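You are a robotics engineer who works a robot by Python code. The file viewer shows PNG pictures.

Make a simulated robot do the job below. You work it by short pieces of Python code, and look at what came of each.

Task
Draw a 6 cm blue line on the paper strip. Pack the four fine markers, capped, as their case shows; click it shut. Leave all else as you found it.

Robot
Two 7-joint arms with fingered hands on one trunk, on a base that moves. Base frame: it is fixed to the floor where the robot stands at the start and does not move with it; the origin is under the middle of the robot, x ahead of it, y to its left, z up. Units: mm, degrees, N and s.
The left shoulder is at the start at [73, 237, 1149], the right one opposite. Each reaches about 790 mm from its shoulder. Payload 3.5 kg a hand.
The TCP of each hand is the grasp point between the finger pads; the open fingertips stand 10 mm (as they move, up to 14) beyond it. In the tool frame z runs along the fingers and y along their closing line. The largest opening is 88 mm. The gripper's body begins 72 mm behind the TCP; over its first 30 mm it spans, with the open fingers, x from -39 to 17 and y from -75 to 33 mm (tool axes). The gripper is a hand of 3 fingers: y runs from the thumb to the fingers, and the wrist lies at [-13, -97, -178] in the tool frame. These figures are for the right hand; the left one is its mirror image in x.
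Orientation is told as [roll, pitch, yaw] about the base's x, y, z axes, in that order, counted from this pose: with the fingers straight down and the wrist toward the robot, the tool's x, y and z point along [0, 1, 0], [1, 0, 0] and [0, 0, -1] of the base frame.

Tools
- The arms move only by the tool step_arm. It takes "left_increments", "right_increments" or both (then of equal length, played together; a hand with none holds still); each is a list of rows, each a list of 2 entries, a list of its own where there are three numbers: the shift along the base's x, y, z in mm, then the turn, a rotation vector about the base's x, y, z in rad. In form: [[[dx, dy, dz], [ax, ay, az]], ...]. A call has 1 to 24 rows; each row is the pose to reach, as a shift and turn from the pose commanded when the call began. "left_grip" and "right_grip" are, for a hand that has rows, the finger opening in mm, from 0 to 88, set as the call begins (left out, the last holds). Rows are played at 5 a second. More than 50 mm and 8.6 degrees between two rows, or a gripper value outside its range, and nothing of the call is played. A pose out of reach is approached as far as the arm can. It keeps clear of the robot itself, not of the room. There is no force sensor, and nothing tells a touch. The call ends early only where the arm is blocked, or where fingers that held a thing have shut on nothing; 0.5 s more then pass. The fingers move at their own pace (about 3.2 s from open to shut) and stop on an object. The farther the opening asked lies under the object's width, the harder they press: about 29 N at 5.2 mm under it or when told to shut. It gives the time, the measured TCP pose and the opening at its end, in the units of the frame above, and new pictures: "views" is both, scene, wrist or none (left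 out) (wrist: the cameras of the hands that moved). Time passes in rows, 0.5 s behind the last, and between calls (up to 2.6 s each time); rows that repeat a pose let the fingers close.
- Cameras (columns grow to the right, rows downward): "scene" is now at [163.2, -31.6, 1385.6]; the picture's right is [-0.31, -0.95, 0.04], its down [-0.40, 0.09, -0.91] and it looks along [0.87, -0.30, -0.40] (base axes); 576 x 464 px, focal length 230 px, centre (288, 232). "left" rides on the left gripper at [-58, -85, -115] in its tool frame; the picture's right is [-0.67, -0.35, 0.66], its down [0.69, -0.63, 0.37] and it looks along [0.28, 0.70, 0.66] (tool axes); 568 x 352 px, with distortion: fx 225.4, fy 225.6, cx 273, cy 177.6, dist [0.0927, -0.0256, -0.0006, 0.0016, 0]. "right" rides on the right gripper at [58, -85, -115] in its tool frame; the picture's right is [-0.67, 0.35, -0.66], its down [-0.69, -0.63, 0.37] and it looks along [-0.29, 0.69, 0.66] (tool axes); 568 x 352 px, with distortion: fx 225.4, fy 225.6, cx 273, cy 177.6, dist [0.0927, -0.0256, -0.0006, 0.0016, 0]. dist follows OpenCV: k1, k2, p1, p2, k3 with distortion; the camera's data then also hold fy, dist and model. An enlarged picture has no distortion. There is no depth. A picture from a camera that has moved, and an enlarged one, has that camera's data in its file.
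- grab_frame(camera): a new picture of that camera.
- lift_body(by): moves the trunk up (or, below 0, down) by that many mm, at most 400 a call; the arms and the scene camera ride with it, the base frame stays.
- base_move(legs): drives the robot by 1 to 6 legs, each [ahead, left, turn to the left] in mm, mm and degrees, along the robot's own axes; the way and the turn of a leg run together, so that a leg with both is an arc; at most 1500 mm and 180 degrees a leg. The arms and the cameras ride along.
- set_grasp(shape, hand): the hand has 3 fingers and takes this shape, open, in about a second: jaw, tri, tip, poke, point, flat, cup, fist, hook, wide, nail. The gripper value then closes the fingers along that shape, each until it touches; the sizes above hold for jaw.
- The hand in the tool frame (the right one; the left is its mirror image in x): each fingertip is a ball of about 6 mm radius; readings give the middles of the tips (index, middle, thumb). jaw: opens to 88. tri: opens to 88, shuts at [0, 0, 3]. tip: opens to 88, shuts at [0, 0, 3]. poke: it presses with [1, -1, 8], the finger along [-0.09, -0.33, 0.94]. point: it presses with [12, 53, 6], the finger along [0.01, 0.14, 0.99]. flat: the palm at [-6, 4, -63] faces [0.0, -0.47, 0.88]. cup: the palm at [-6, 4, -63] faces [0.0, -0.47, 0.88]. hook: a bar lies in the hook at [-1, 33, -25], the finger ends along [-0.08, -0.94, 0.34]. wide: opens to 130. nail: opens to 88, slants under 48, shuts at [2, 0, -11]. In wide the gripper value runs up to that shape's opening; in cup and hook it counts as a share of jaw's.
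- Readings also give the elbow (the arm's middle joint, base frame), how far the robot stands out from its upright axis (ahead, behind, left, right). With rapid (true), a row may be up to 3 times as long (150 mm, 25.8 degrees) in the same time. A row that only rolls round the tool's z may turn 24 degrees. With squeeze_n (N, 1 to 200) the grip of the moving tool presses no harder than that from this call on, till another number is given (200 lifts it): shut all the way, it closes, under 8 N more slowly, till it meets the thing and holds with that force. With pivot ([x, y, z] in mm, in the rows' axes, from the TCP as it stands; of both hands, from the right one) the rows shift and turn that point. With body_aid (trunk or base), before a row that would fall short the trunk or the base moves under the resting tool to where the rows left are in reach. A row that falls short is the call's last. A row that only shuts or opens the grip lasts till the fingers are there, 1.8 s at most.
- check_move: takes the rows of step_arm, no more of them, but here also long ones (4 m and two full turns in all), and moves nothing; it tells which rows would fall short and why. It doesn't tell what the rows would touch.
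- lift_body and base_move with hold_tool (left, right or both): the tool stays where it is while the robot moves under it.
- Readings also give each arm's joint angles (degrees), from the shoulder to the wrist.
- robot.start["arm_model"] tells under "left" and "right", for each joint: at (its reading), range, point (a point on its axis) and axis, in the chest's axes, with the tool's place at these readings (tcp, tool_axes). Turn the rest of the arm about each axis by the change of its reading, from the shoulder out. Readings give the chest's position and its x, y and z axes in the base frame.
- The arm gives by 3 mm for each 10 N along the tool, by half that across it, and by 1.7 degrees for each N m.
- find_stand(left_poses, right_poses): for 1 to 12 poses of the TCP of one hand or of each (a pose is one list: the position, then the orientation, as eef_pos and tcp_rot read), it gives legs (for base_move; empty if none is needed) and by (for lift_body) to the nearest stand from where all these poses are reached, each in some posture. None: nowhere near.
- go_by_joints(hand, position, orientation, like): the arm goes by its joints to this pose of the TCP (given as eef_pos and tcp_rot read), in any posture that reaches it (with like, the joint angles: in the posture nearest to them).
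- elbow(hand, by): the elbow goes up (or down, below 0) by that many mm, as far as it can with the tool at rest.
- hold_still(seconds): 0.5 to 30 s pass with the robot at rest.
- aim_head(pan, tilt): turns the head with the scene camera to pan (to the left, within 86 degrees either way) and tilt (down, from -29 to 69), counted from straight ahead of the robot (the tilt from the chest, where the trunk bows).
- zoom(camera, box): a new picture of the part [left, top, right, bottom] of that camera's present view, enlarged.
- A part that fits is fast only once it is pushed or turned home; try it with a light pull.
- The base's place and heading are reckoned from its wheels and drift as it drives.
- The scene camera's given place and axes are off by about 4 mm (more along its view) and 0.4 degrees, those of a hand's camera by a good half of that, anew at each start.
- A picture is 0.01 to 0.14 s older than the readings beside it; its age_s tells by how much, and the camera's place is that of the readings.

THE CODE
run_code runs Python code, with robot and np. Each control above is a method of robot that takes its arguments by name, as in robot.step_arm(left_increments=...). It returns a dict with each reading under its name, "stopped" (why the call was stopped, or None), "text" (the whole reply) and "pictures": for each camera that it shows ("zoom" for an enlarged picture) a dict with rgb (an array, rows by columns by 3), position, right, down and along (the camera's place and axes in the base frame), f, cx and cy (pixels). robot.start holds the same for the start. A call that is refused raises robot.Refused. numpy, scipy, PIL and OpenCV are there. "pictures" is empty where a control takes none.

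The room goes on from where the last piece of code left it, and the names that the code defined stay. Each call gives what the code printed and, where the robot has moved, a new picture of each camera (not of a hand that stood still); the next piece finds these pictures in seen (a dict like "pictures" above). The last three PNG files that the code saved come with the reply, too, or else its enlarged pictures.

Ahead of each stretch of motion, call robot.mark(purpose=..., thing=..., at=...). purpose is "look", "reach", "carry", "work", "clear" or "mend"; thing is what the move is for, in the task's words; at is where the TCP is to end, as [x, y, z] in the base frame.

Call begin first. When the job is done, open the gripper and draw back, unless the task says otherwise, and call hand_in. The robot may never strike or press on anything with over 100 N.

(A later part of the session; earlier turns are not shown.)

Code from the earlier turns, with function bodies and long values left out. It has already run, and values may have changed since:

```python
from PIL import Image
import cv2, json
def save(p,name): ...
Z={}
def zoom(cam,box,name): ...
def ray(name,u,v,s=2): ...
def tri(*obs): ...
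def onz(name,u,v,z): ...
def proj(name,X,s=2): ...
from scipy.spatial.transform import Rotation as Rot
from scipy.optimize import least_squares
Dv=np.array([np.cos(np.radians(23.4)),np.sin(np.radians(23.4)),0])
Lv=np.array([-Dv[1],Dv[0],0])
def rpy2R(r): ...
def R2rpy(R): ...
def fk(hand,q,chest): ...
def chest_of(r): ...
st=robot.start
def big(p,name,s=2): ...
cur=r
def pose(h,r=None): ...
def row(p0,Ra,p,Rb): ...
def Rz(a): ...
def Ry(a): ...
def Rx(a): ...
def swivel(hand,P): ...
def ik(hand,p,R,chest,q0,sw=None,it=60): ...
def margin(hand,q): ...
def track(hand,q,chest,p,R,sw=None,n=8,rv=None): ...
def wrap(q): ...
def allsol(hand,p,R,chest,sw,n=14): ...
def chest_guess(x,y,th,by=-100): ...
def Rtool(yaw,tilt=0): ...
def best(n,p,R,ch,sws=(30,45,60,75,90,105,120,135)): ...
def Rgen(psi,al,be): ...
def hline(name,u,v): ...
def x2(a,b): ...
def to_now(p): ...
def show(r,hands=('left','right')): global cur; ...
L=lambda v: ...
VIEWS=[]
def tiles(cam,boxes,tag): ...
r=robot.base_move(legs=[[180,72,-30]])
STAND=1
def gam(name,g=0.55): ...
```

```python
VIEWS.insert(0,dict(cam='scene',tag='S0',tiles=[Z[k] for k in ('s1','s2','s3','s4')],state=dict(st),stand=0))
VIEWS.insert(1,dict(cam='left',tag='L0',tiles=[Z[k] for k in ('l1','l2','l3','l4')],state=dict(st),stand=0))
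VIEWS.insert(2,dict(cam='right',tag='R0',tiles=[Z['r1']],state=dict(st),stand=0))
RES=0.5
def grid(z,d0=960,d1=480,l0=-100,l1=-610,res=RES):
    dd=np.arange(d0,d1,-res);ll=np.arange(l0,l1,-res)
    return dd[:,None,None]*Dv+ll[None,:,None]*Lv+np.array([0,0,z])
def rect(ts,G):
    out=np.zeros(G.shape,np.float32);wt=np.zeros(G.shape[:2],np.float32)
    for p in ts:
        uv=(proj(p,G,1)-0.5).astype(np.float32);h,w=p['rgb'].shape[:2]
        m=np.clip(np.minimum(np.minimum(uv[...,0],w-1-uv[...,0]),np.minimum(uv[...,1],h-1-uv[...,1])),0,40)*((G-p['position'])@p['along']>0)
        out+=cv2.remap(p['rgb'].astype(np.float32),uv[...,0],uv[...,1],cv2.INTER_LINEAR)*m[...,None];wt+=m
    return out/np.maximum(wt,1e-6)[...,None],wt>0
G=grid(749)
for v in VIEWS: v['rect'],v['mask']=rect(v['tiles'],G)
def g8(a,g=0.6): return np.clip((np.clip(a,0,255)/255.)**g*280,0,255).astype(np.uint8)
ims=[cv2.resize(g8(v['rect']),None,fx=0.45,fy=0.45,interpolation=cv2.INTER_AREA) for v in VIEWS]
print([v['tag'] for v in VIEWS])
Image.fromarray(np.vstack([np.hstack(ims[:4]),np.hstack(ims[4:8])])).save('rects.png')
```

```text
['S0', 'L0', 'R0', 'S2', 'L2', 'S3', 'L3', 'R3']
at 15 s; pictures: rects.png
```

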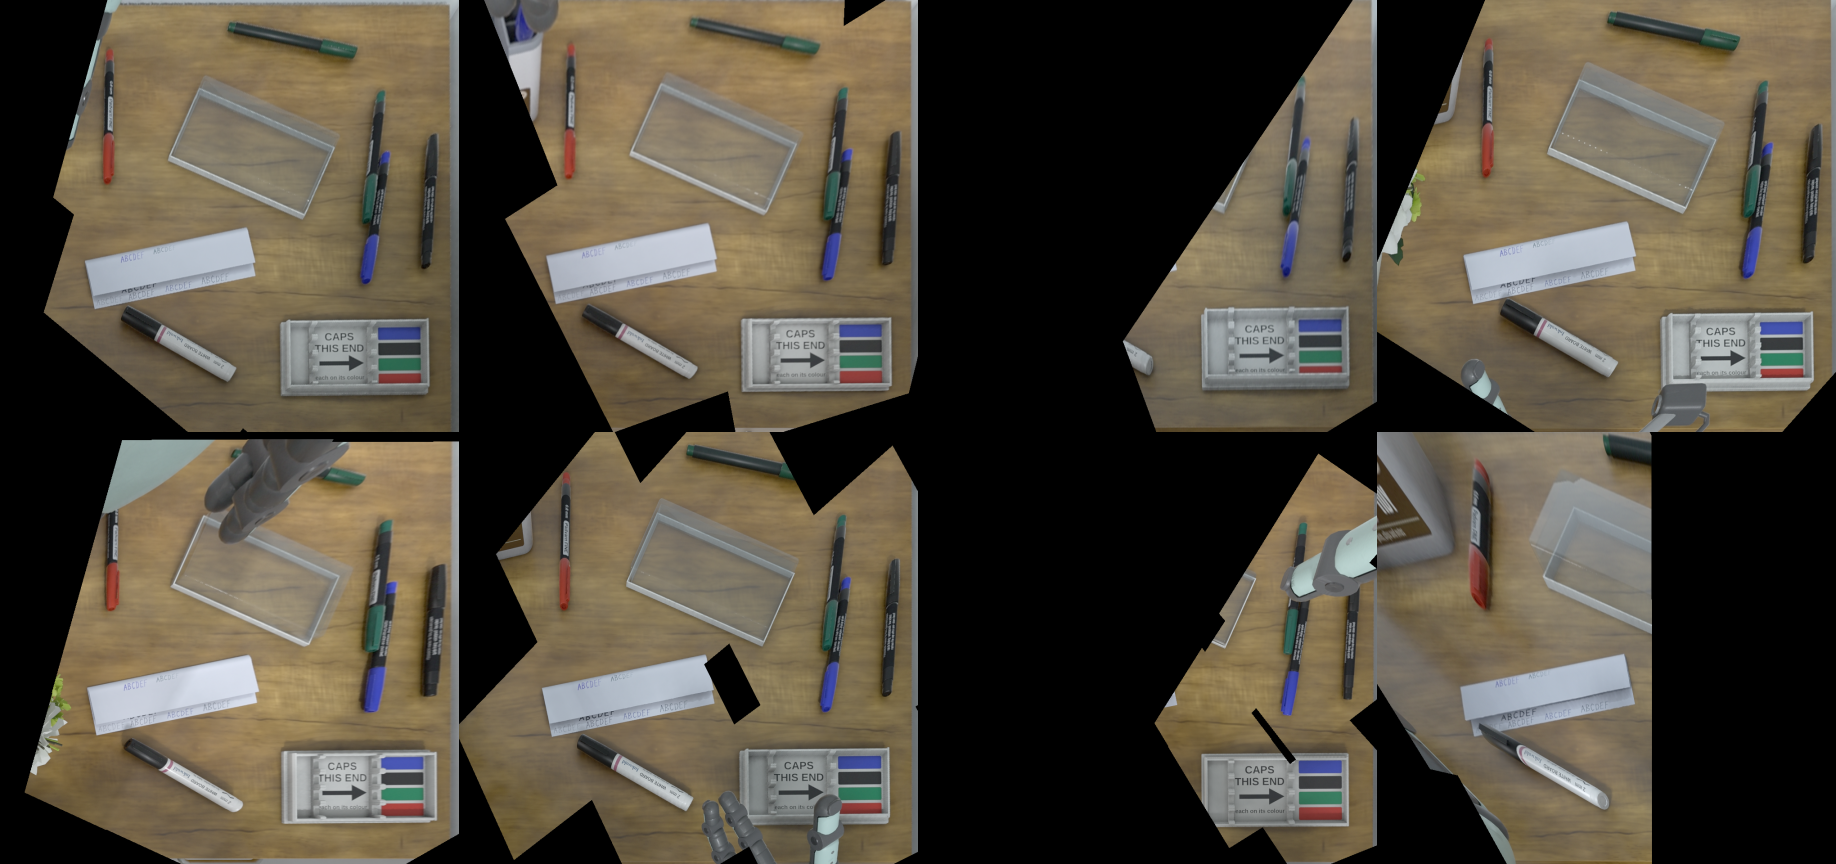

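```python
def prep(v):
    a=v['rect'];b=cv2.GaussianBlur(a,(0,0),1.5)+1
    wood=(b[...,0]>1.28*b[...,2])&(b[...,0]>1.05*b[...,1])&(b[...,0]<1.9*b[...,1])&(b[...,1]>1.1*b[...,2])&v['mask']&(b[...,0]>25)
    v['wood']=cv2.erode(wood.astype(np.uint8),np.ones((13,13),np.uint8))>0
    g=np.log(a.mean(2)+5);v['hp']=(cv2.GaussianBlur(g,(0,0),1.6)-cv2.GaussianBlur(g,(0,0),5)).astype(np.float32)
    v['hp']=v['hp']-0.75*cv2.blur(v['hp'],(21,1))
def match(a,b,hs=30,sr=26,step=30,thr=0.7):
    M=[];Hh,W=a['hp'].shape
    for y in range(hs+sr,Hh-hs-sr,step):
        for x in range(hs+sr,W-hs-sr,step):
            if not a['wood'][y-hs:y+hs+1,x-hs:x+hs+1].all() or not b['wood'][y,x]:continue
            c=cv2.matchTemplate(b['hp'][y-hs-sr:y+hs+sr+1,x-hs-sr:x+hs+sr+1],a['hp'][y-hs:y+hs+1,x-hs:x+hs+1],cv2.TM_CCOEFF_NORMED)
            j,i=np.unravel_index(c.argmax(),c.shape)
            if c.max()<thr or min(i,j)<1 or max(i,j)>2*sr-1:continue
            y2,x2_=y+j-sr,x+i-sr
            if not b['wood'][y2-hs:y2+hs+1,x2_-hs:x2_+hs+1].all():continue
            g=np.array([c[j+1,i]-c[j-1,i],c[j,i+1]-c[j,i-1]])/2
            xy=(c[j+1,i+1]+c[j-1,i-1]-c[j+1,i-1]-c[j-1,i+1])/4
            Hs=np.array([[c[j+1,i]+c[j-1,i]-2*c[j,i],xy],[xy,c[j,i+1]+c[j,i-1]-2*c[j,i]]])
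            d=-np.linalg.solve(Hs,g)
            if np.abs(d).max()>1.5:continue
            M.append((G[y,x],G[y2,x2_]-RES*(d[0]*Dv+d[1]*Lv)))
    return np.array(M)
for v in VIEWS:prep(v)
MT={}
def match_all():
    for i in range(len(VIEWS)):
        for j in range(i):
            if (j,i) not in MT: MT[(j,i)]=match(VIEWS[j],VIEWS[i])
match_all()
for (j,i),M in MT.items():
    if len(M):print(VIEWS[j]['tag'],VIEWS[i]['tag'],len(M),np.median(M[:,1]-M[:,0],0)[:2],end=' | ')
CI={'scene':0,'left':1,'right':2}
def camR(p):
    A=np.array([p['right'],p['down'],p['along']],float).T;u,s,vt=np.linalg.svd(A);return u@vt
def corr(x,cam,p,stand,e=None):
    A=camR(p);m=x[6*CI[cam]:6*CI[cam]+6]
    c=np.array(p['position'])+A@m[:3];Q=cv2.Rodrigues(A@np.radians(m[3:]))[0]
    if e is not None:c=c+e[:3];Q=cv2.Rodrigues(np.radians(e[3:]))[0]@Q
    if stand==0:
        B=cv2.Rodrigues(np.array([0,0,np.radians(x[21])]))[0];o=np.array([192,20,0.]);c=B@(c-o)+o+np.array([x[19],x[20],0]);Q=B@Q
    return c,Q
EXTRA=[]
def ba(verbose=True):
    global XB
    n=len(VIEWS)
    sig=np.r_[3,3,5,.3,.3,.3,1.7,1.7,2.5,.2,.2,.2,1.7,1.7,2.5,.2,.2,.2,30,6,6,1,np.tile([.25,.25,.25,.06,.06,.06],n)]
    def f(x,raw=False):
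        C=[corr(x,v['cam'],v['tiles'][0],v['stand'],x[22+6*k:28+6*k]) for k,v in enumerate(VIEWS)];out=[]
        for (j,i),M in MT.items():
            if len(M)<4:continue
            P=[]
            for k,X in ((j,M[:,0]),(i,M[:,1])):
                d=(X-VIEWS[k]['tiles'][0]['position'])@C[k][1].T;P.append(C[k][0]+d*((749+x[18]-C[k][0][2])/d[:,2:]))
            out.append((P[0]-P[1])[:,:2].ravel())
        e=np.concatenate(out)
        if raw:return e
        e=e/0.6;e=e/(1+e*e)**0.4
        return np.concatenate([e,x/sig]+[g(x) for g in EXTRA])
    s=least_squares(f,np.zeros(22+6*n));XB=s.x;sd=np.sqrt(np.diag(np.linalg.inv(s.jac.T@s.jac)))
    with np.printoptions(precision=2):
        for c in CI:print(c,XB[6*CI[c]:6*CI[c]+6],sd[6*CI[c]:6*CI[c]+6])
        print('desk',749+XB[18],sd[18],'stand0',XB[19:22],'med res',np.median(np.abs(f(XB,True))))
        if verbose:print(XB[22:].reshape(-1,6))
print();ba()
```

```text
S0 L0 165 [ 5.9 -0.5] | S0 R0 50 [ 7.6 -1.2] | L0 R0 34 [ 2.2 -0.9] | S0 S2 173 [ 7.5 -0.4] | L0 S2 144 [1.5 0.1] | R0 S2 36 [-0.6  0. ] | S0 L2 120 [6.1 0.4] | L0 L2 121 [0.3 0.8] | R0 L2 29 [-2.   2.1] | S2 L2 137 [-0.8  1.1] | S0 S3 111 [5.4 2.4] | L0 S3 104 [-0.5  3. ] | R0 S3 24 [-2.7  2.1] | S2 S3 127 [-2.   2.7] | L2 S3 102 [-1.3  1.4] | S0 L3 27 [ 4.7 -3.1] | L0 L3 31 [-0.7 -2.9] | R0 L3 20 [-2.9 -1.9] | S2 L3 28 [-2.3 -2. ] | L2 L3 29 [-0.9 -4. ] | S3 L3 18 [-0.6 -4.1] | S0 R3 53 [ 6.1 -1.1] | L0 R3 45 [-0.4 -0.8] | R0 R3 8 [-3.   0.4] | S2 R3 76 [-0.8 -1.7] | L2 R3 55 [-1.1 -1.8] | S3 R3 48 [ 0.9 -4.4] | 
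scene [-1.97 -2.28  5.23  0.03  0.14  0.13] [0.52 0.31 0.44 0.04 0.05 0.05]
left [-0.85 -0.03  0.11  0.06  0.12 -0.14] [0.39 0.36 0.4  0.05 0.05 0.05]
right [-1.    0.13 -1.44 -0.06  0.08  0.12] [0.38 0.4  0.37 0.05 0.05 0.05]
desk 749.5459906972621 0.3387378150429282 stand0 [-2.06  0.52 -0.18] med res 0.043243795923217476
[[-0.08  0.05  0.09 -0.04 -0.01  0.04]
 [ 0.    0.02  0.04  0.01 -0.03 -0.  ]
 [ 0.12  0.07 -0.05  0.01  0.03 -0.  ]
 [-0.09  0.17  0.03  0.01 -0.01  0.01]
 [ 0.05 -0.31  0.24 -0.07 -0.03  0.03]
 [ 0.   -0.22 -0.17  0.01  0.03 -0.07]
 [ 0.11  0.29 -0.27  0.11  0.03 -0.02]
 [-0.11 -0.07  0.08 -0.03  0.01  0.02]]
at 15 s; pictures: none, as the robot has not moved
```

```python
def cal(p,cam,stand=1,e=None):
    c,Q=corr(XB,cam,p,stand,e);A=Q@camR(p);q=dict(p);q.update(position=c,right=A[:,0],down=A[:,1],along=A[:,2]);return q
def vt(tag):
    k=[v['tag'] for v in VIEWS].index(tag);v=VIEWS[k];e=XB[22+6*k:28+6*k]
    return [cal(p,v['cam'],v['stand'],e if len(e)==6 else None) for p in v['tiles']]
def dl(d,l,z): return d*Dv+l*Lv+np.array([0,0,z])
def todl(p): return np.array([p@Dv,p@Lv,p[2]])
def ortho(ts,z,d0,d1,l0,l1,res,step=10,g=0.55):
    im=g8(rect(ts,grid(z,d0,d1,l0,l1,res))[0],g).copy()
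    for d in range(int(np.ceil(d1/step)*step),int(d0)+1,step):
        y=int(round((d0-d)/res));cv2.putText(im,str(d),(2,y+4),0,0.4,(255,255,0),1)
        for l in range(int(np.ceil(l1/step)*step),int(l0)+1,step):
            x=int(round((l0-l)/res));cv2.circle(im,(x,y),1,(255,0,255),-1)
            cv2.putText(im,str(l),(x-18,12),0,0.4,(255,255,0),1)
    return im
Image.fromarray(np.hstack([ortho(vt(t),755,865,635,-485,-600,0.2) for t in ('S2','L3','R0')])).save('o1.png')
Image.fromarray(np.vstack([ortho(vt(t),z,615,515,-405,-585,0.15) for t,z in (('L3',752),('S2',752))])).save('o2.png')
Image.fromarray(np.vstack([np.hstack([ortho(vt(t),753,720,610,-185,-395,0.25) for t in ts]) for ts in (('S3','L2'),('R3','S2'))])).save('o3.png')
for t in ['S0','L0','R0','S2','L2','S3','L3','R3']:print(t,todl(vt(t)[0]['position']))
```

```text
S0 [ 141.   -94.6 1385.6]
L0 [ 435.1 -176.4 1173. ]
R0 [ 198.  -408.3 1059.6]
S2 [ 193.6 -100.  1203.1]
L2 [ 570.4  -61.4 1090. ]
S3 [ 297.9 -241.1 1203.2]
L3 [ 640.1 -399.7 1091.6]
R3 [ 366.1 -499.3  928.5]
at 15 s; pictures: o1.png, o2.png, o3.png
```

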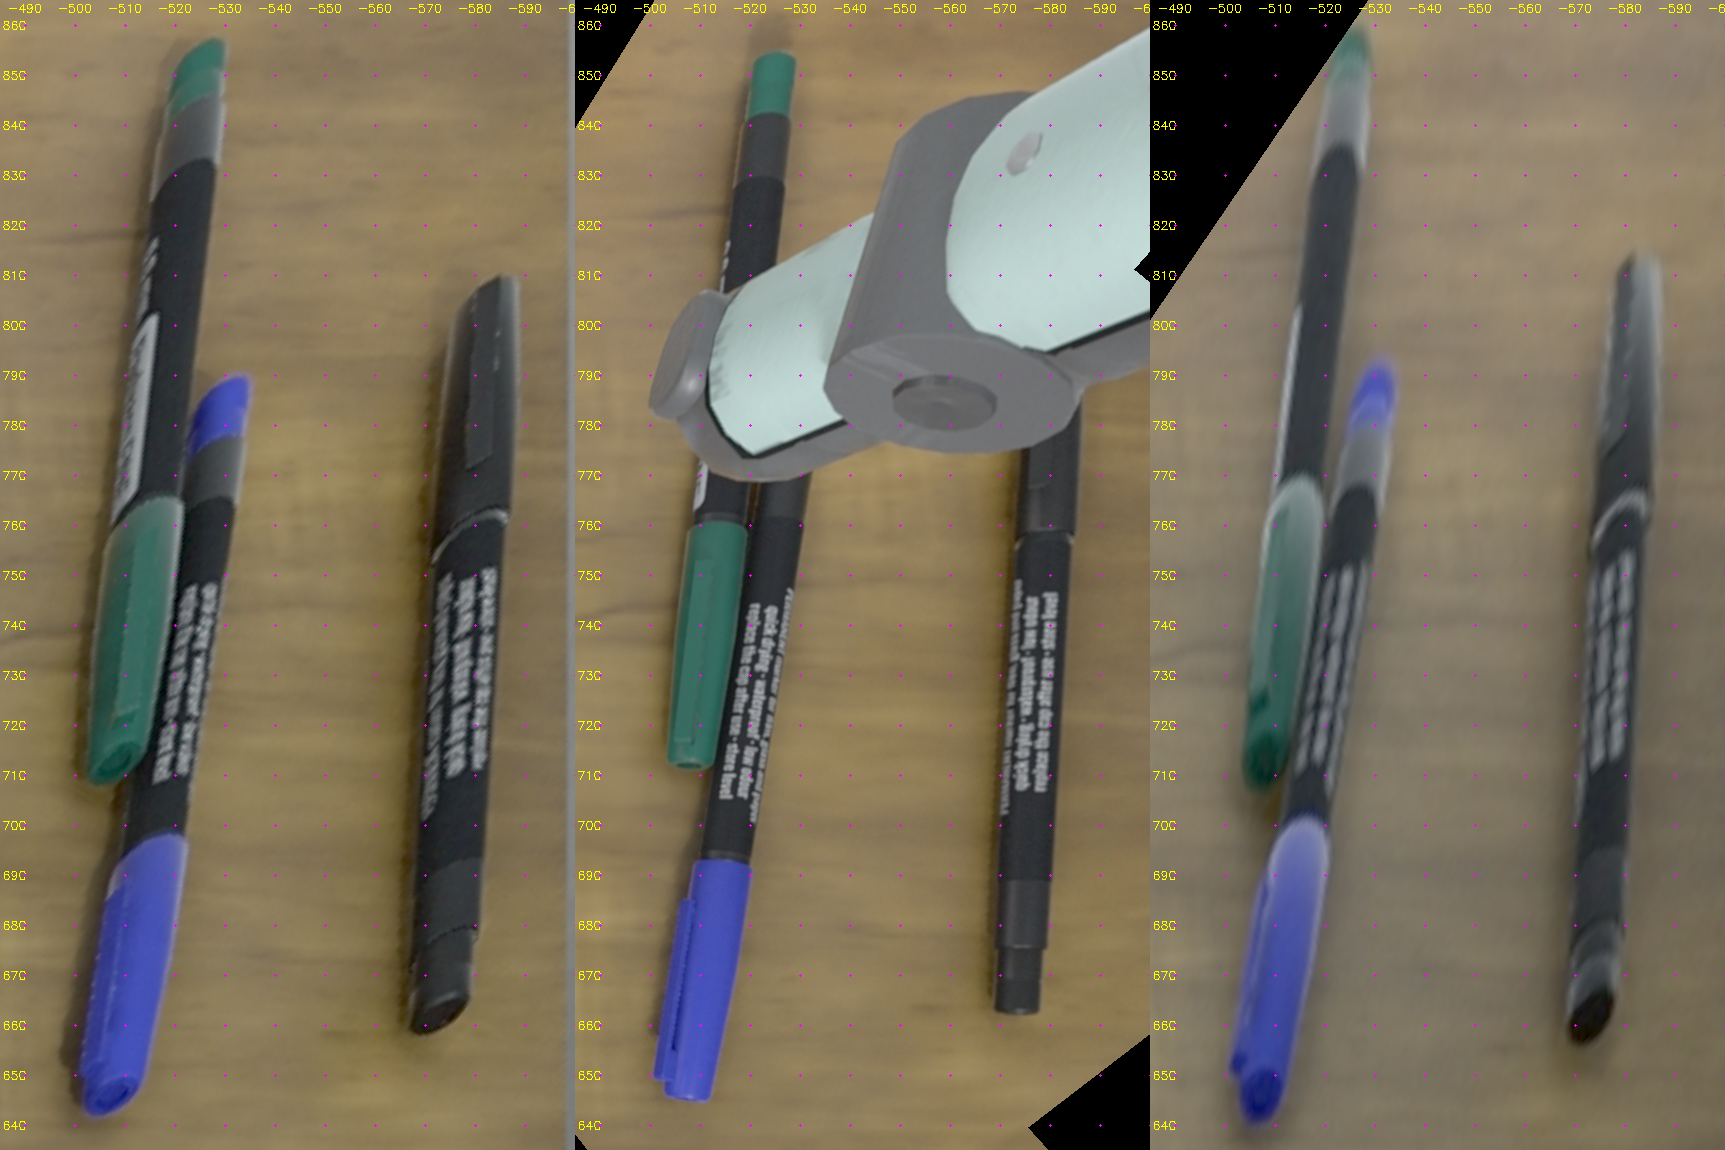

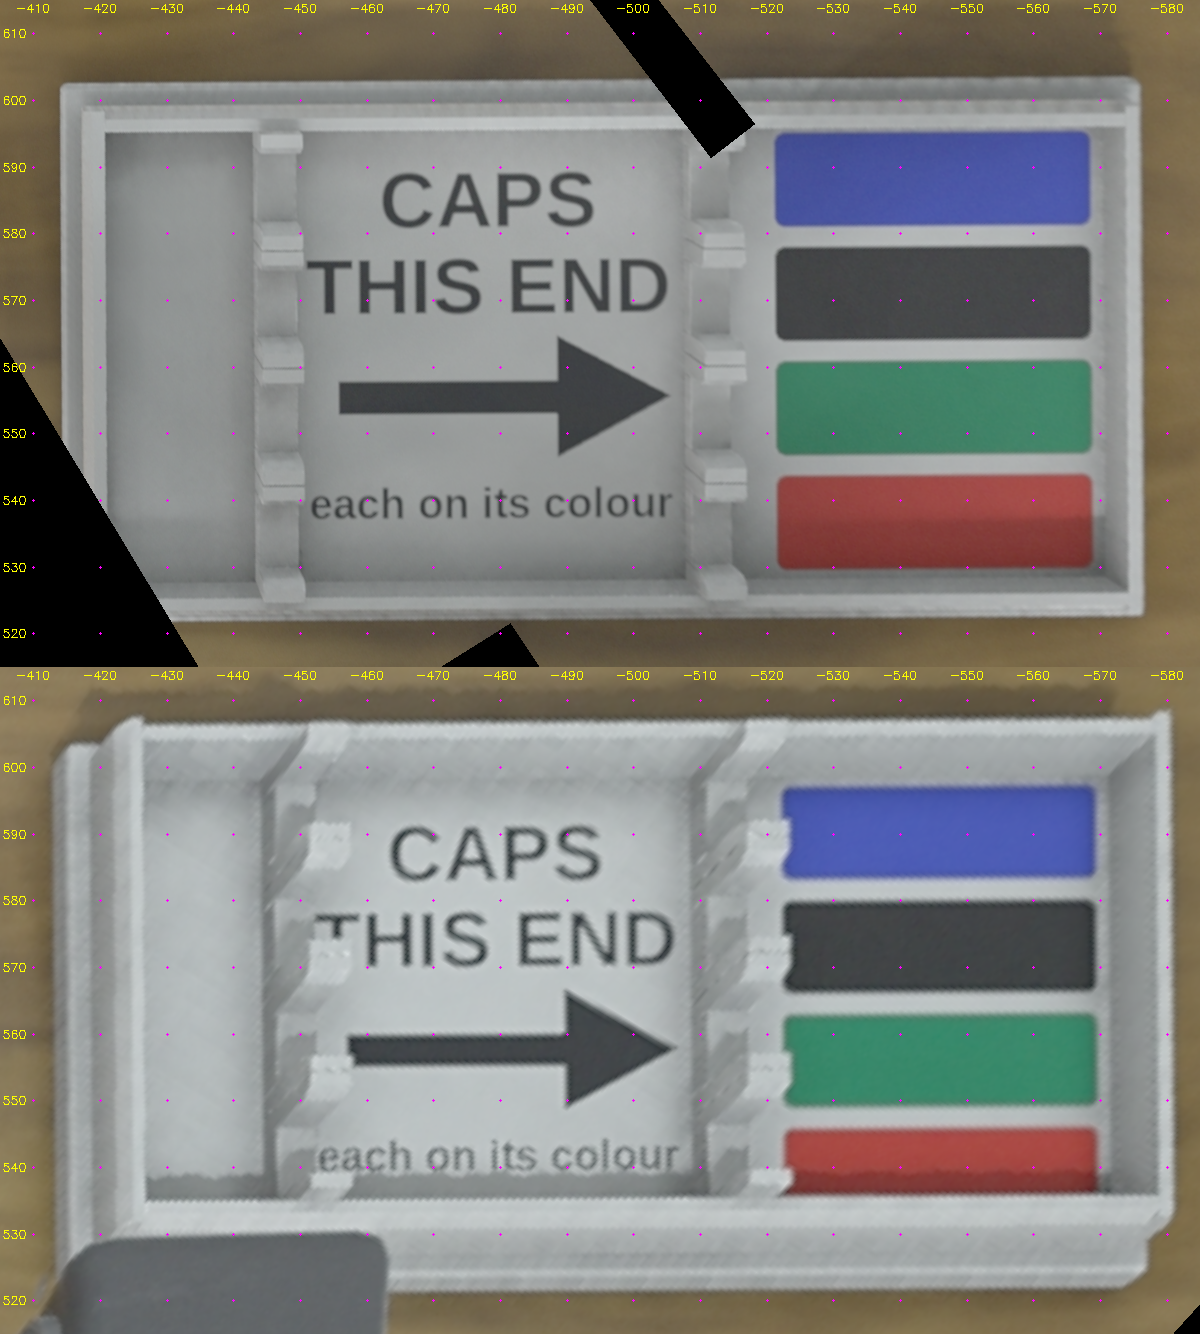

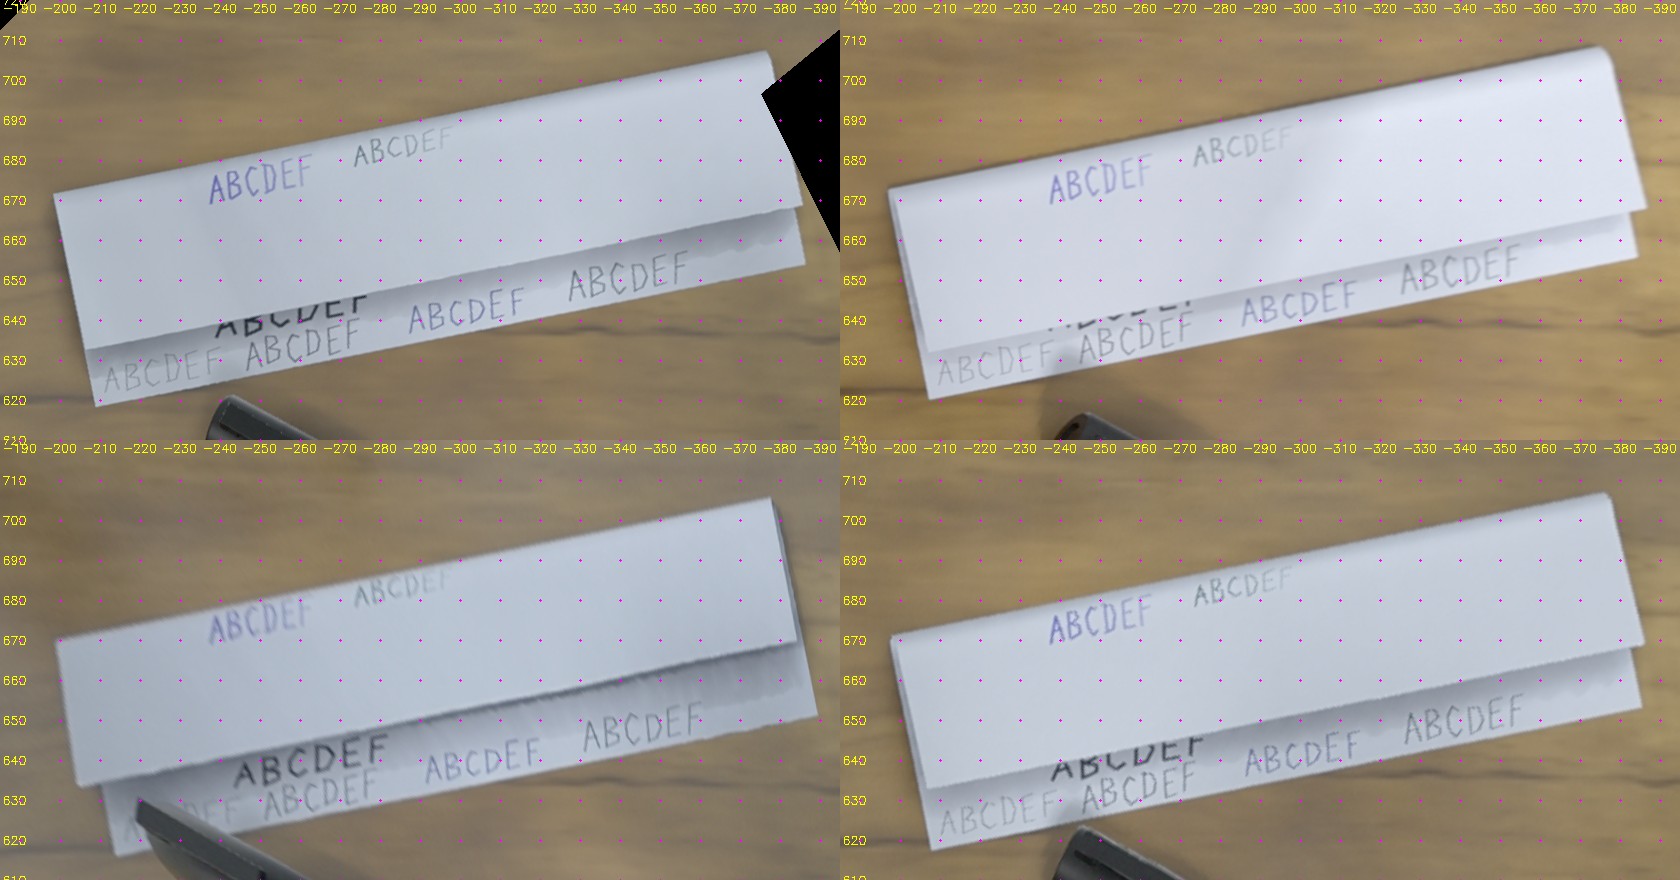

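```python
def tri_o(*obs):
    A=np.zeros((3,3));b=np.zeros(3);R=[]
    for t,X in obs:
        c=todl(vt(t)[0]['position']);d=np.array(X)-c;d/=np.linalg.norm(d);M=np.eye(3)-np.outer(d,d);A+=M;b+=M@c;R.append((c,M))
    x=np.linalg.solve(A,b);return x,np.array([np.linalg.norm(M@(x-c)) for c,M in R])
o2a=lambda u,v:('L3',(615-v*.15,-405-u*.15,752));o2b=lambda u,v:('S2',(615-(v-667)*.15,-405-u*.15,752))
print('arrow',tri_o(o2a(670,395),o2b(678,1048)))
print('post top',tri_o(o2a(282,251),o2b(330,840)),tri_o(o2a(282,368),o2b(331,954)),tri_o(o2a(724,366),o2b(769,951)))
print('cradle floor',tri_o(o2a(276,305),o2b(296,915)))
print('rim',tri_o(o2a(105,133),o2b(146,742)),tri_o(o2a(1126,127),o2b(1155,735)))
o3=lambda t,u,v:(t,(720-(v%440)*.25,-185-(u%840)*.25,753))
print('flap right',tri_o(o3('S3',803,205),o3('L2',1648,208),o3('R3',797,641),o3('S2',1645,645)))
print('flap left',tri_o(o3('S3',86,350),o3('L2',930,352),o3('R3',79,787),o3('S2',928,789)))
print('low left',tri_o(o3('S3',96,406),o3('L2',930,400),o3('R3',117,857),o3('S2',932,851)))
print('blue A',tri_o(o3('S3',215,178),o3('L2',1056,178),o3('R3',215,617),o3('S2',1056,617)))
print('fold',tri_o(o3('S3',767,51),o3('L2',1604,46),o3('R3',771,497),o3('S2',1607,492)))
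zoom('left',[440,175,535,234],'l9');gam('l9',0.8)
zoom('left',[215,125,310,200],'l10');gam('l10')
zoom('left',[270,255,365,325],'l11');gam('l11')
```

```text
arrow (array([ 556.2, -504.9,  754. ]), array([0., 0.]))
post top (array([ 579.4, -445.8,  763.1]), array([0., 0.])) (array([ 562.5, -445.7,  763.3]), array([0., 0.])) (array([ 562.8, -509.7,  763.4]), array([0., 0.]))
cradle floor (array([ 571.3, -444.6,  759.3]), array([0.9, 0.9]))
rim (array([ 596. , -420.4,  760.6]), array([0.3, 0.3])) (array([ 597.1, -569.4,  760.4]), array([0.1, 0.1]))
flap right (array([ 667.4, -385.3,  754.5]), array([0.1, 0.2, 0.2, 0.2]))
flap left (array([ 631.6, -206.7,  754.2]), array([0.1, 0.3, 0.1, 0. ]))
low left (array([ 620.5, -208.8,  749.7]), array([0.2, 0.1, 0.1, 0.1]))
blue A (array([ 675.5, -238.9,  753.2]), array([0.2, 0. , 0.1, 0.1]))
fold (array([ 708.6, -377.1,  751.7]), array([0.1, 0.4, 0.4, 0.4]))
at 15 s; pictures: l9.png, l10.png, l11.png
```

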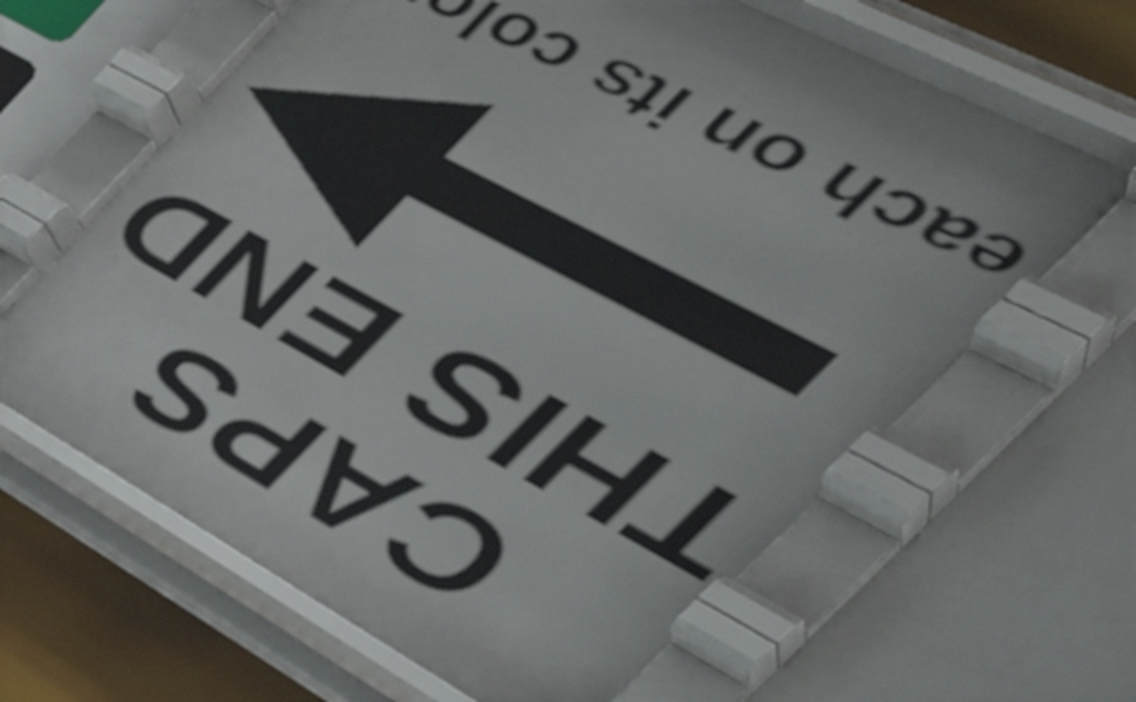

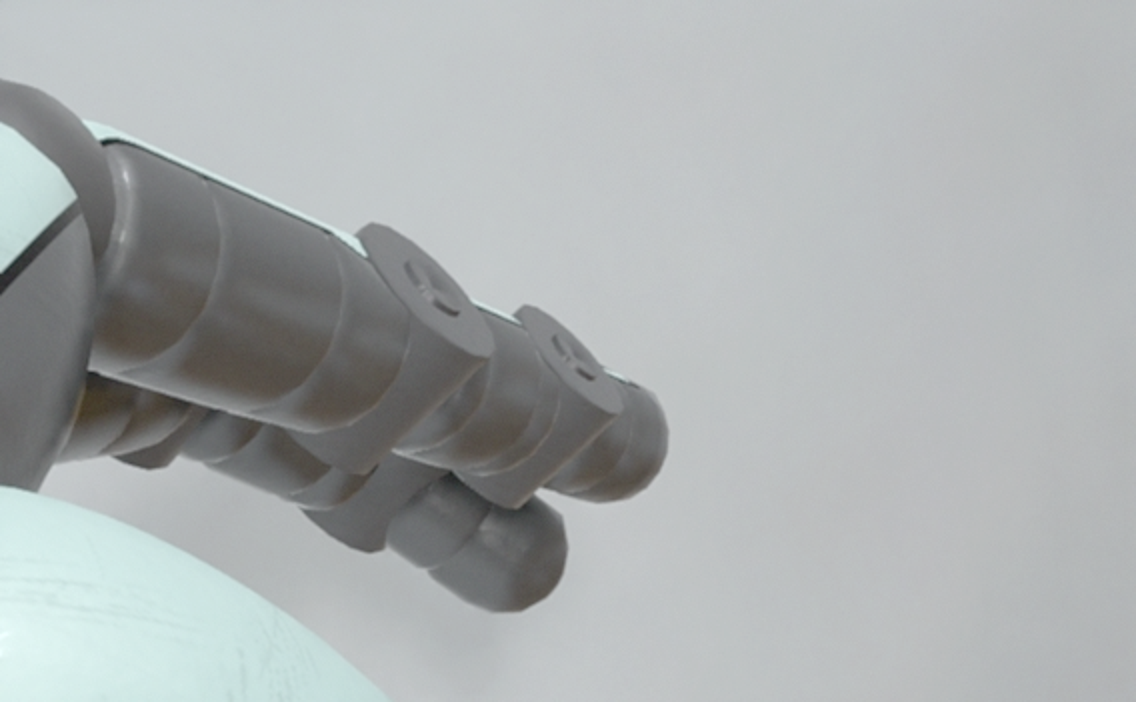

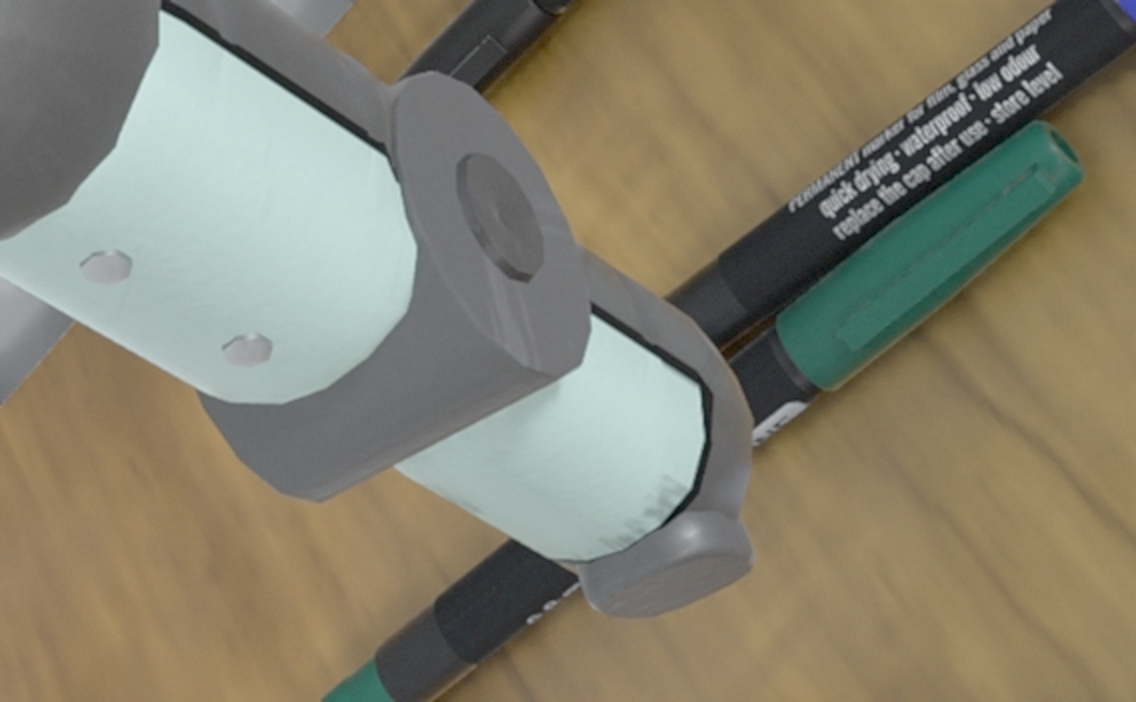

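```python
OBS=[((609,174,895),40),((570,180,865),42),((595,140,865),40),((660,170,860),35),((600,225,870),40),((812,165,880),15),((822,171,840),15),((800,200,815),40),((850,200,815),40),((780,250,815),40),((830,270,815),40)]
def segd(a,b,c):
    t=np.clip((c-a)@(b-a)/((b-a)@(b-a)),0,1);return np.linalg.norm(a+t*(b-a)-c)
def clear(P,t):
    return min(segd(a,b,np.array(c))-r-ro for a,b,r in ((P[1],P[3],65),(P[3],P[4],68),(P[4],P[5],50),(P[5],P[6],45),(P[6],(P[6]+t)/2,38)) for c,ro in OBS)
def path(h,wps,v=38,w=7.0,start=None,ease=True,vend=8):
    # waypoints (p,R) -> smoothly timed poses
    p,R=start or pose(h);K=[(np.array(p,float),R)]+[(np.array(a,float),b) for a,b in wps]
    c=[max(np.linalg.norm(b[0]-a[0])/v,np.degrees(Rot.from_matrix(b[1]@a[1].T).magnitude())/w,1e-6) for a,b in zip(K,K[1:])]
    S=np.r_[0,np.cumsum(c)];n=max(1,int(np.ceil(S[-1])))
    while True:
        i=np.arange(n);sp=np.minimum(1,np.minimum(0.3+0.35*i,vend/v+0.3*(n-1-i))) if ease else np.ones(n)
        if sp.sum()>=S[-1]-1e-6:break
        n+=1
    out=[]
    for s in np.cumsum(sp)/sp.sum()*S[-1]:
        k=min(np.searchsorted(S,s)-1,len(c)-1);u=(s-S[k])/c[k];a,b=K[k],K[k+1]
        out.append((a[0]+(b[0]-a[0])*u,Rot.from_rotvec(Rot.from_matrix(b[1]@a[1].T).as_rotvec()*u).as_matrix()@a[1]))
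    return out
def sim(h,poses,pr=True,q=None):
    ch=chest_of(cur);q=np.array(cur[h+'_joint angles']) if q is None else q;o=[]
    for p,R in poses:
        q,e,P=ik(h,p,R,ch,q);cam=p+R@np.array([-58 if h=='left' else 58,-85,-115])
        o.append([margin(h,q),clear(P,p),swivel(h,P),min(P[3]@Lv-72,P[5]@Lv-55,cam@Lv-25,p@Lv-25)+625])
    o=np.array(o)
    if pr:print('sim',len(poses),'rows; end q',q.round(),'sw',o[-1,2].round(),'min margin/obst/sw/wall',o.min(0).round())
    return q
def play(left=None,right=None,lg=None,rg=None,quiet=False,**kw):
    a={}
    n=max(len(left or []),len(right or []))
    for h,ps,g in (('left',left,lg),('right',right,rg)):
        if ps:
            ps=list(ps)+[ps[-1]]*(n-len(ps));p0,Ra=pose(h);a[h+'_increments']=[row(p0,Ra,p,R) for p,R in ps]
            if g is not None:a[h+'_grip']=g
    r=robot.step_arm(**a,**kw);show(r,[h for h in ('left','right') if h+'_increments' in a]);return r
def inc(left=None,right=None,lg=None,rg=None,**kw):
    a={}
    for h,ps,g in (('left',left,lg),('right',right,rg)):
        if ps is not None:
            a[h+'_increments']=[[L(p[:3]),L(p[3:]) if len(p)>3 else [0,0,0]] for p in ps]
            if g is not None:a[h+'_grip']=g
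    r=robot.step_arm(**a,**kw);show(r,[h for h in ('left','right') if h+'_increments' in a]);return r
gb=dl(704,-516.4,759);Rb=Rtool(-75.65)
robot.mark(purpose='reach',thing='blue marker',at=L(gb))
r=robot.elbow(hand='left',by=85);show(r,['left'])
ps=path('left',[(gb+[0,0,30],Rb)]);sim('left',ps)
r=play(left=ps,lg=28)
print(todl(pose('left')[0]))
```

```text
t 16.1 stopped: None
  left [825.1, -182.1, 974.6] [-0.4, 0.2, -75.8] w 87.6 q [120.6, 65.2, -92.2, 82.4, 130.8, -61.0, 11.1] elb [692.7, 180.9, 1147.2] l -109 sw 106 tips [[-4.2, 48.9, 1.8], [9.6, 49.8, 3.1], [0.2, -49.6, 1.0]]
  chest [242.7, -9.2, 1031.8] [0.8215, -0.4886, -0.2938] base [191.7, 20.8, -30.8] [708.0, 264.0, 469.0, 420.0]
sim 8 rows; end q [101.  55. -94.  74. 118. -40.  -0.] sw 110.0 min margin/obst/sw/wall [ 34.  49. 107.  84.]
t 18.9 stopped: None
  left [850.4, -195.2, 791.4] [0.4, 0.3, -76.0] w 26.2 q [100.1, 55.6, -92.6, 75.2, 116.3, -41.1, 0.9] elb [713.2, 150.4, 1056.0] l -145 sw 109 tips [[-6.1, 19.6, 4.0], [8.4, 20.6, 2.6], [0.5, -20.9, 3.2]]
  chest [241.6, -8.9, 1034.8] [0.8225, -0.4892, -0.2902] base [191.7, 20.7, -30.8] [727.0, 264.0, 454.0, 420.0]
["left joints allow a turn about the tool's z of: [50.0, -10.0]"]
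[ 702.9 -516.9  791.4]
at 19 s; pictures: scene, left
```

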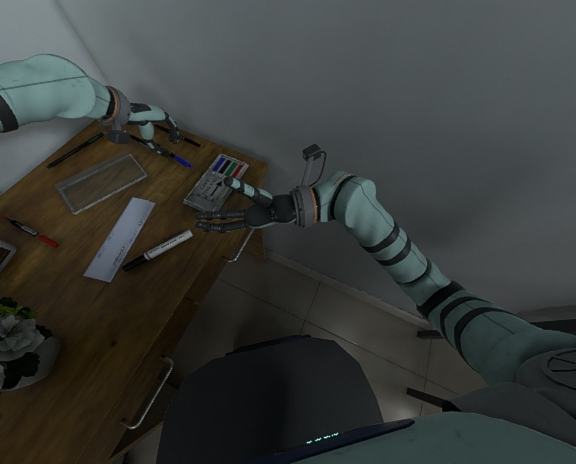

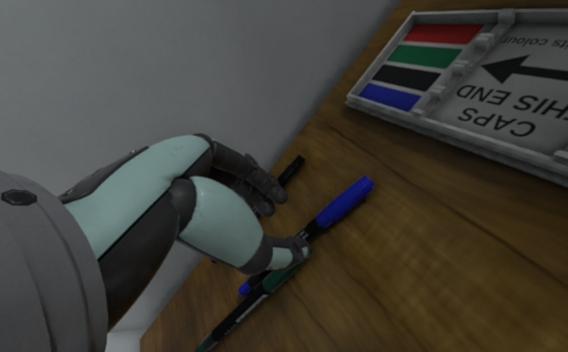

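```python
MOUNT={}
for h in ('left','right'):
    p=st['pictures'][h];t,R=pose(h,st);MOUNT[h]=(R.T@(p['position']-t),R.T@camR(p));print(MOUNT[h][0])
def refresh(pr=True):
    global cur
    cur=dict(cur)
    for h in ('left','right'):
        g=robot.grab_frame(camera=h);p=g['pictures'][h];R=camR(p)@MOUNT[h][1].T;t=p['position']-R@MOUNT[h][0]
        if pr:print(h,'now',t,R2rpy(R),'dl',todl(t),'was',cur[h+'_eef_pos'],cur[h+'_tcp_rot'])
        cur[h+'_eef_pos']=L(t);cur[h+'_tcp_rot']=L(R2rpy(R))
refresh()
def addview(cam,boxes,tag):
    tiles(cam,boxes,tag);v=VIEWS[-1];v['rect'],v['mask']=rect(v['tiles'],G);prep(v);match_all()
addview('left',[[340,0,568,141],[270,110,470,234],[368,130,568,254],[180,228,380,352],[350,228,550,352]],'L4')
for (j,i),M in MT.items():
    if len(M) and i==len(VIEWS)-1:print(VIEWS[j]['tag'],len(M),np.median(M[:,1]-M[:,0],0)[:2],end=' | ')
print();ba(False);print(XB[-6:])
def cz(cam,box,name,g=0.6,marks=(),balls=()):
    z=robot.zoom(camera=cam,box=[int(v) for v in box]);p=cal(z['pictures']['zoom'],cam);Z[name]=p
    draw(name,g,marks,balls);return p
def draw(name,g=0.6,marks=(),balls=()):
    p=Z[name];im=cv2.resize(g8(p['rgb'],g),None,fx=2,fy=2,interpolation=cv2.INTER_CUBIC)
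    for X in marks:
        u,v=proj(p,X)-0.5;cv2.drawMarker(im,(int(round(u)),int(round(v))),(255,0,255),cv2.MARKER_CROSS,10,1)
    for X,rr in balls:
        d=X-p['position'];d/=np.linalg.norm(d);a=np.cross(d,[0.3,0.1,1]);a/=np.linalg.norm(a);b=np.cross(d,a)
        th=np.linspace(0,2*np.pi,40)[:,None];cv2.polylines(im,[np.round(proj(p,X+rr*(a*np.cos(th)+b*np.sin(th)))-0.5).astype(np.int32)],True,(255,255,0),1)
    Image.fromarray(im).save(name+'.png')
def tips(h):
    t,R=pose(h);return [t+R@np.array(a) for a in cur[h+'_fingertips']]
def boxat(cam,X,w):
    p=robot.grab_frame(camera=cam)['pictures'][cam];q=cal(p,cam);d=np.array(X)-q['position'];x,y=d@q['right']/(d@q['along']),d@q['down']/(d@q['along'])
    if cam!='scene':
        r2=x*x+y*y;k=1+0.0927*r2-0.0256*r2*r2;x*=k;y*=k
    Hh,W=p['rgb'].shape[:2];h=w*Hh/W
    u=np.clip(p['cx']+p['f']*x-w/2,0,W-w);v=np.clip(p['cy']+p['f']*y-h/2,0,Hh-h);return [u,v,u+w,v+h]
def look(cam,X,w,name,**kw): return cz(cam,boxat(cam,X,w),name,**kw)
B=[(t,6) for t in tips('left')]
look('scene',pose('left')[0],96,'a',balls=B);look('left',pose('left')[0]-[0,0,10],140,'b',balls=B)
Image.fromarray(np.hstack([ortho(vt(t),755,800,635,-485,-550,0.15) for t in ('L3','L4')]+[ortho([cal(p,'left') for p in VIEWS[-1]['tiles']],755,800,635,-485,-550,0.15)])).save('o1.png')
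```

```text
[ -56.5  -85.9 -114.9]
[  58.8  -87.5 -116.3]
left now [ 848.1 -193.7  788.7] [  0.4   0.3 -75.9] dl [ 701.4 -514.6  788.7] was [850.4, -195.2, 791.4] [0.4, 0.3, -76.0]
right now [ 561.1 -158.5  922.4] [179.5  55.1  58.9] dl [ 452.  -368.3  922.4] was [560.9, -160.7, 923.0] [179.5, 55.1, 58.9]
S0 25 [ 4.7 -0.9] | L0 24 [-0.7 -0.6] | R0 17 [-2.9  0.4] | S2 27 [-2.6  0.4] | L2 26 [-0.9 -1.8] | S3 25 [-0.7 -1.8] | L3 11 [-0.1  2.2] | 
scene [-1.92 -2.22  5.    0.06  0.11  0.12] [0.51 0.31 0.41 0.04 0.05 0.05]
left [-1.13 -0.19 -0.03  0.03  0.07 -0.15] [0.36 0.35 0.37 0.05 0.04 0.04]
right [-1.18 -0.05 -1.17 -0.06  0.11  0.11] [0.37 0.4  0.35 0.05 0.05 0.05]
desk 749.2144687270695 0.3209826640038299 stand0 [-2.18  0.84 -0.16] med res 0.043729347109376704
[-0.3 -0.3  0.3 -0.1  0.   0. ]
at 19 s; pictures: a.png, b.png, o1.png
```

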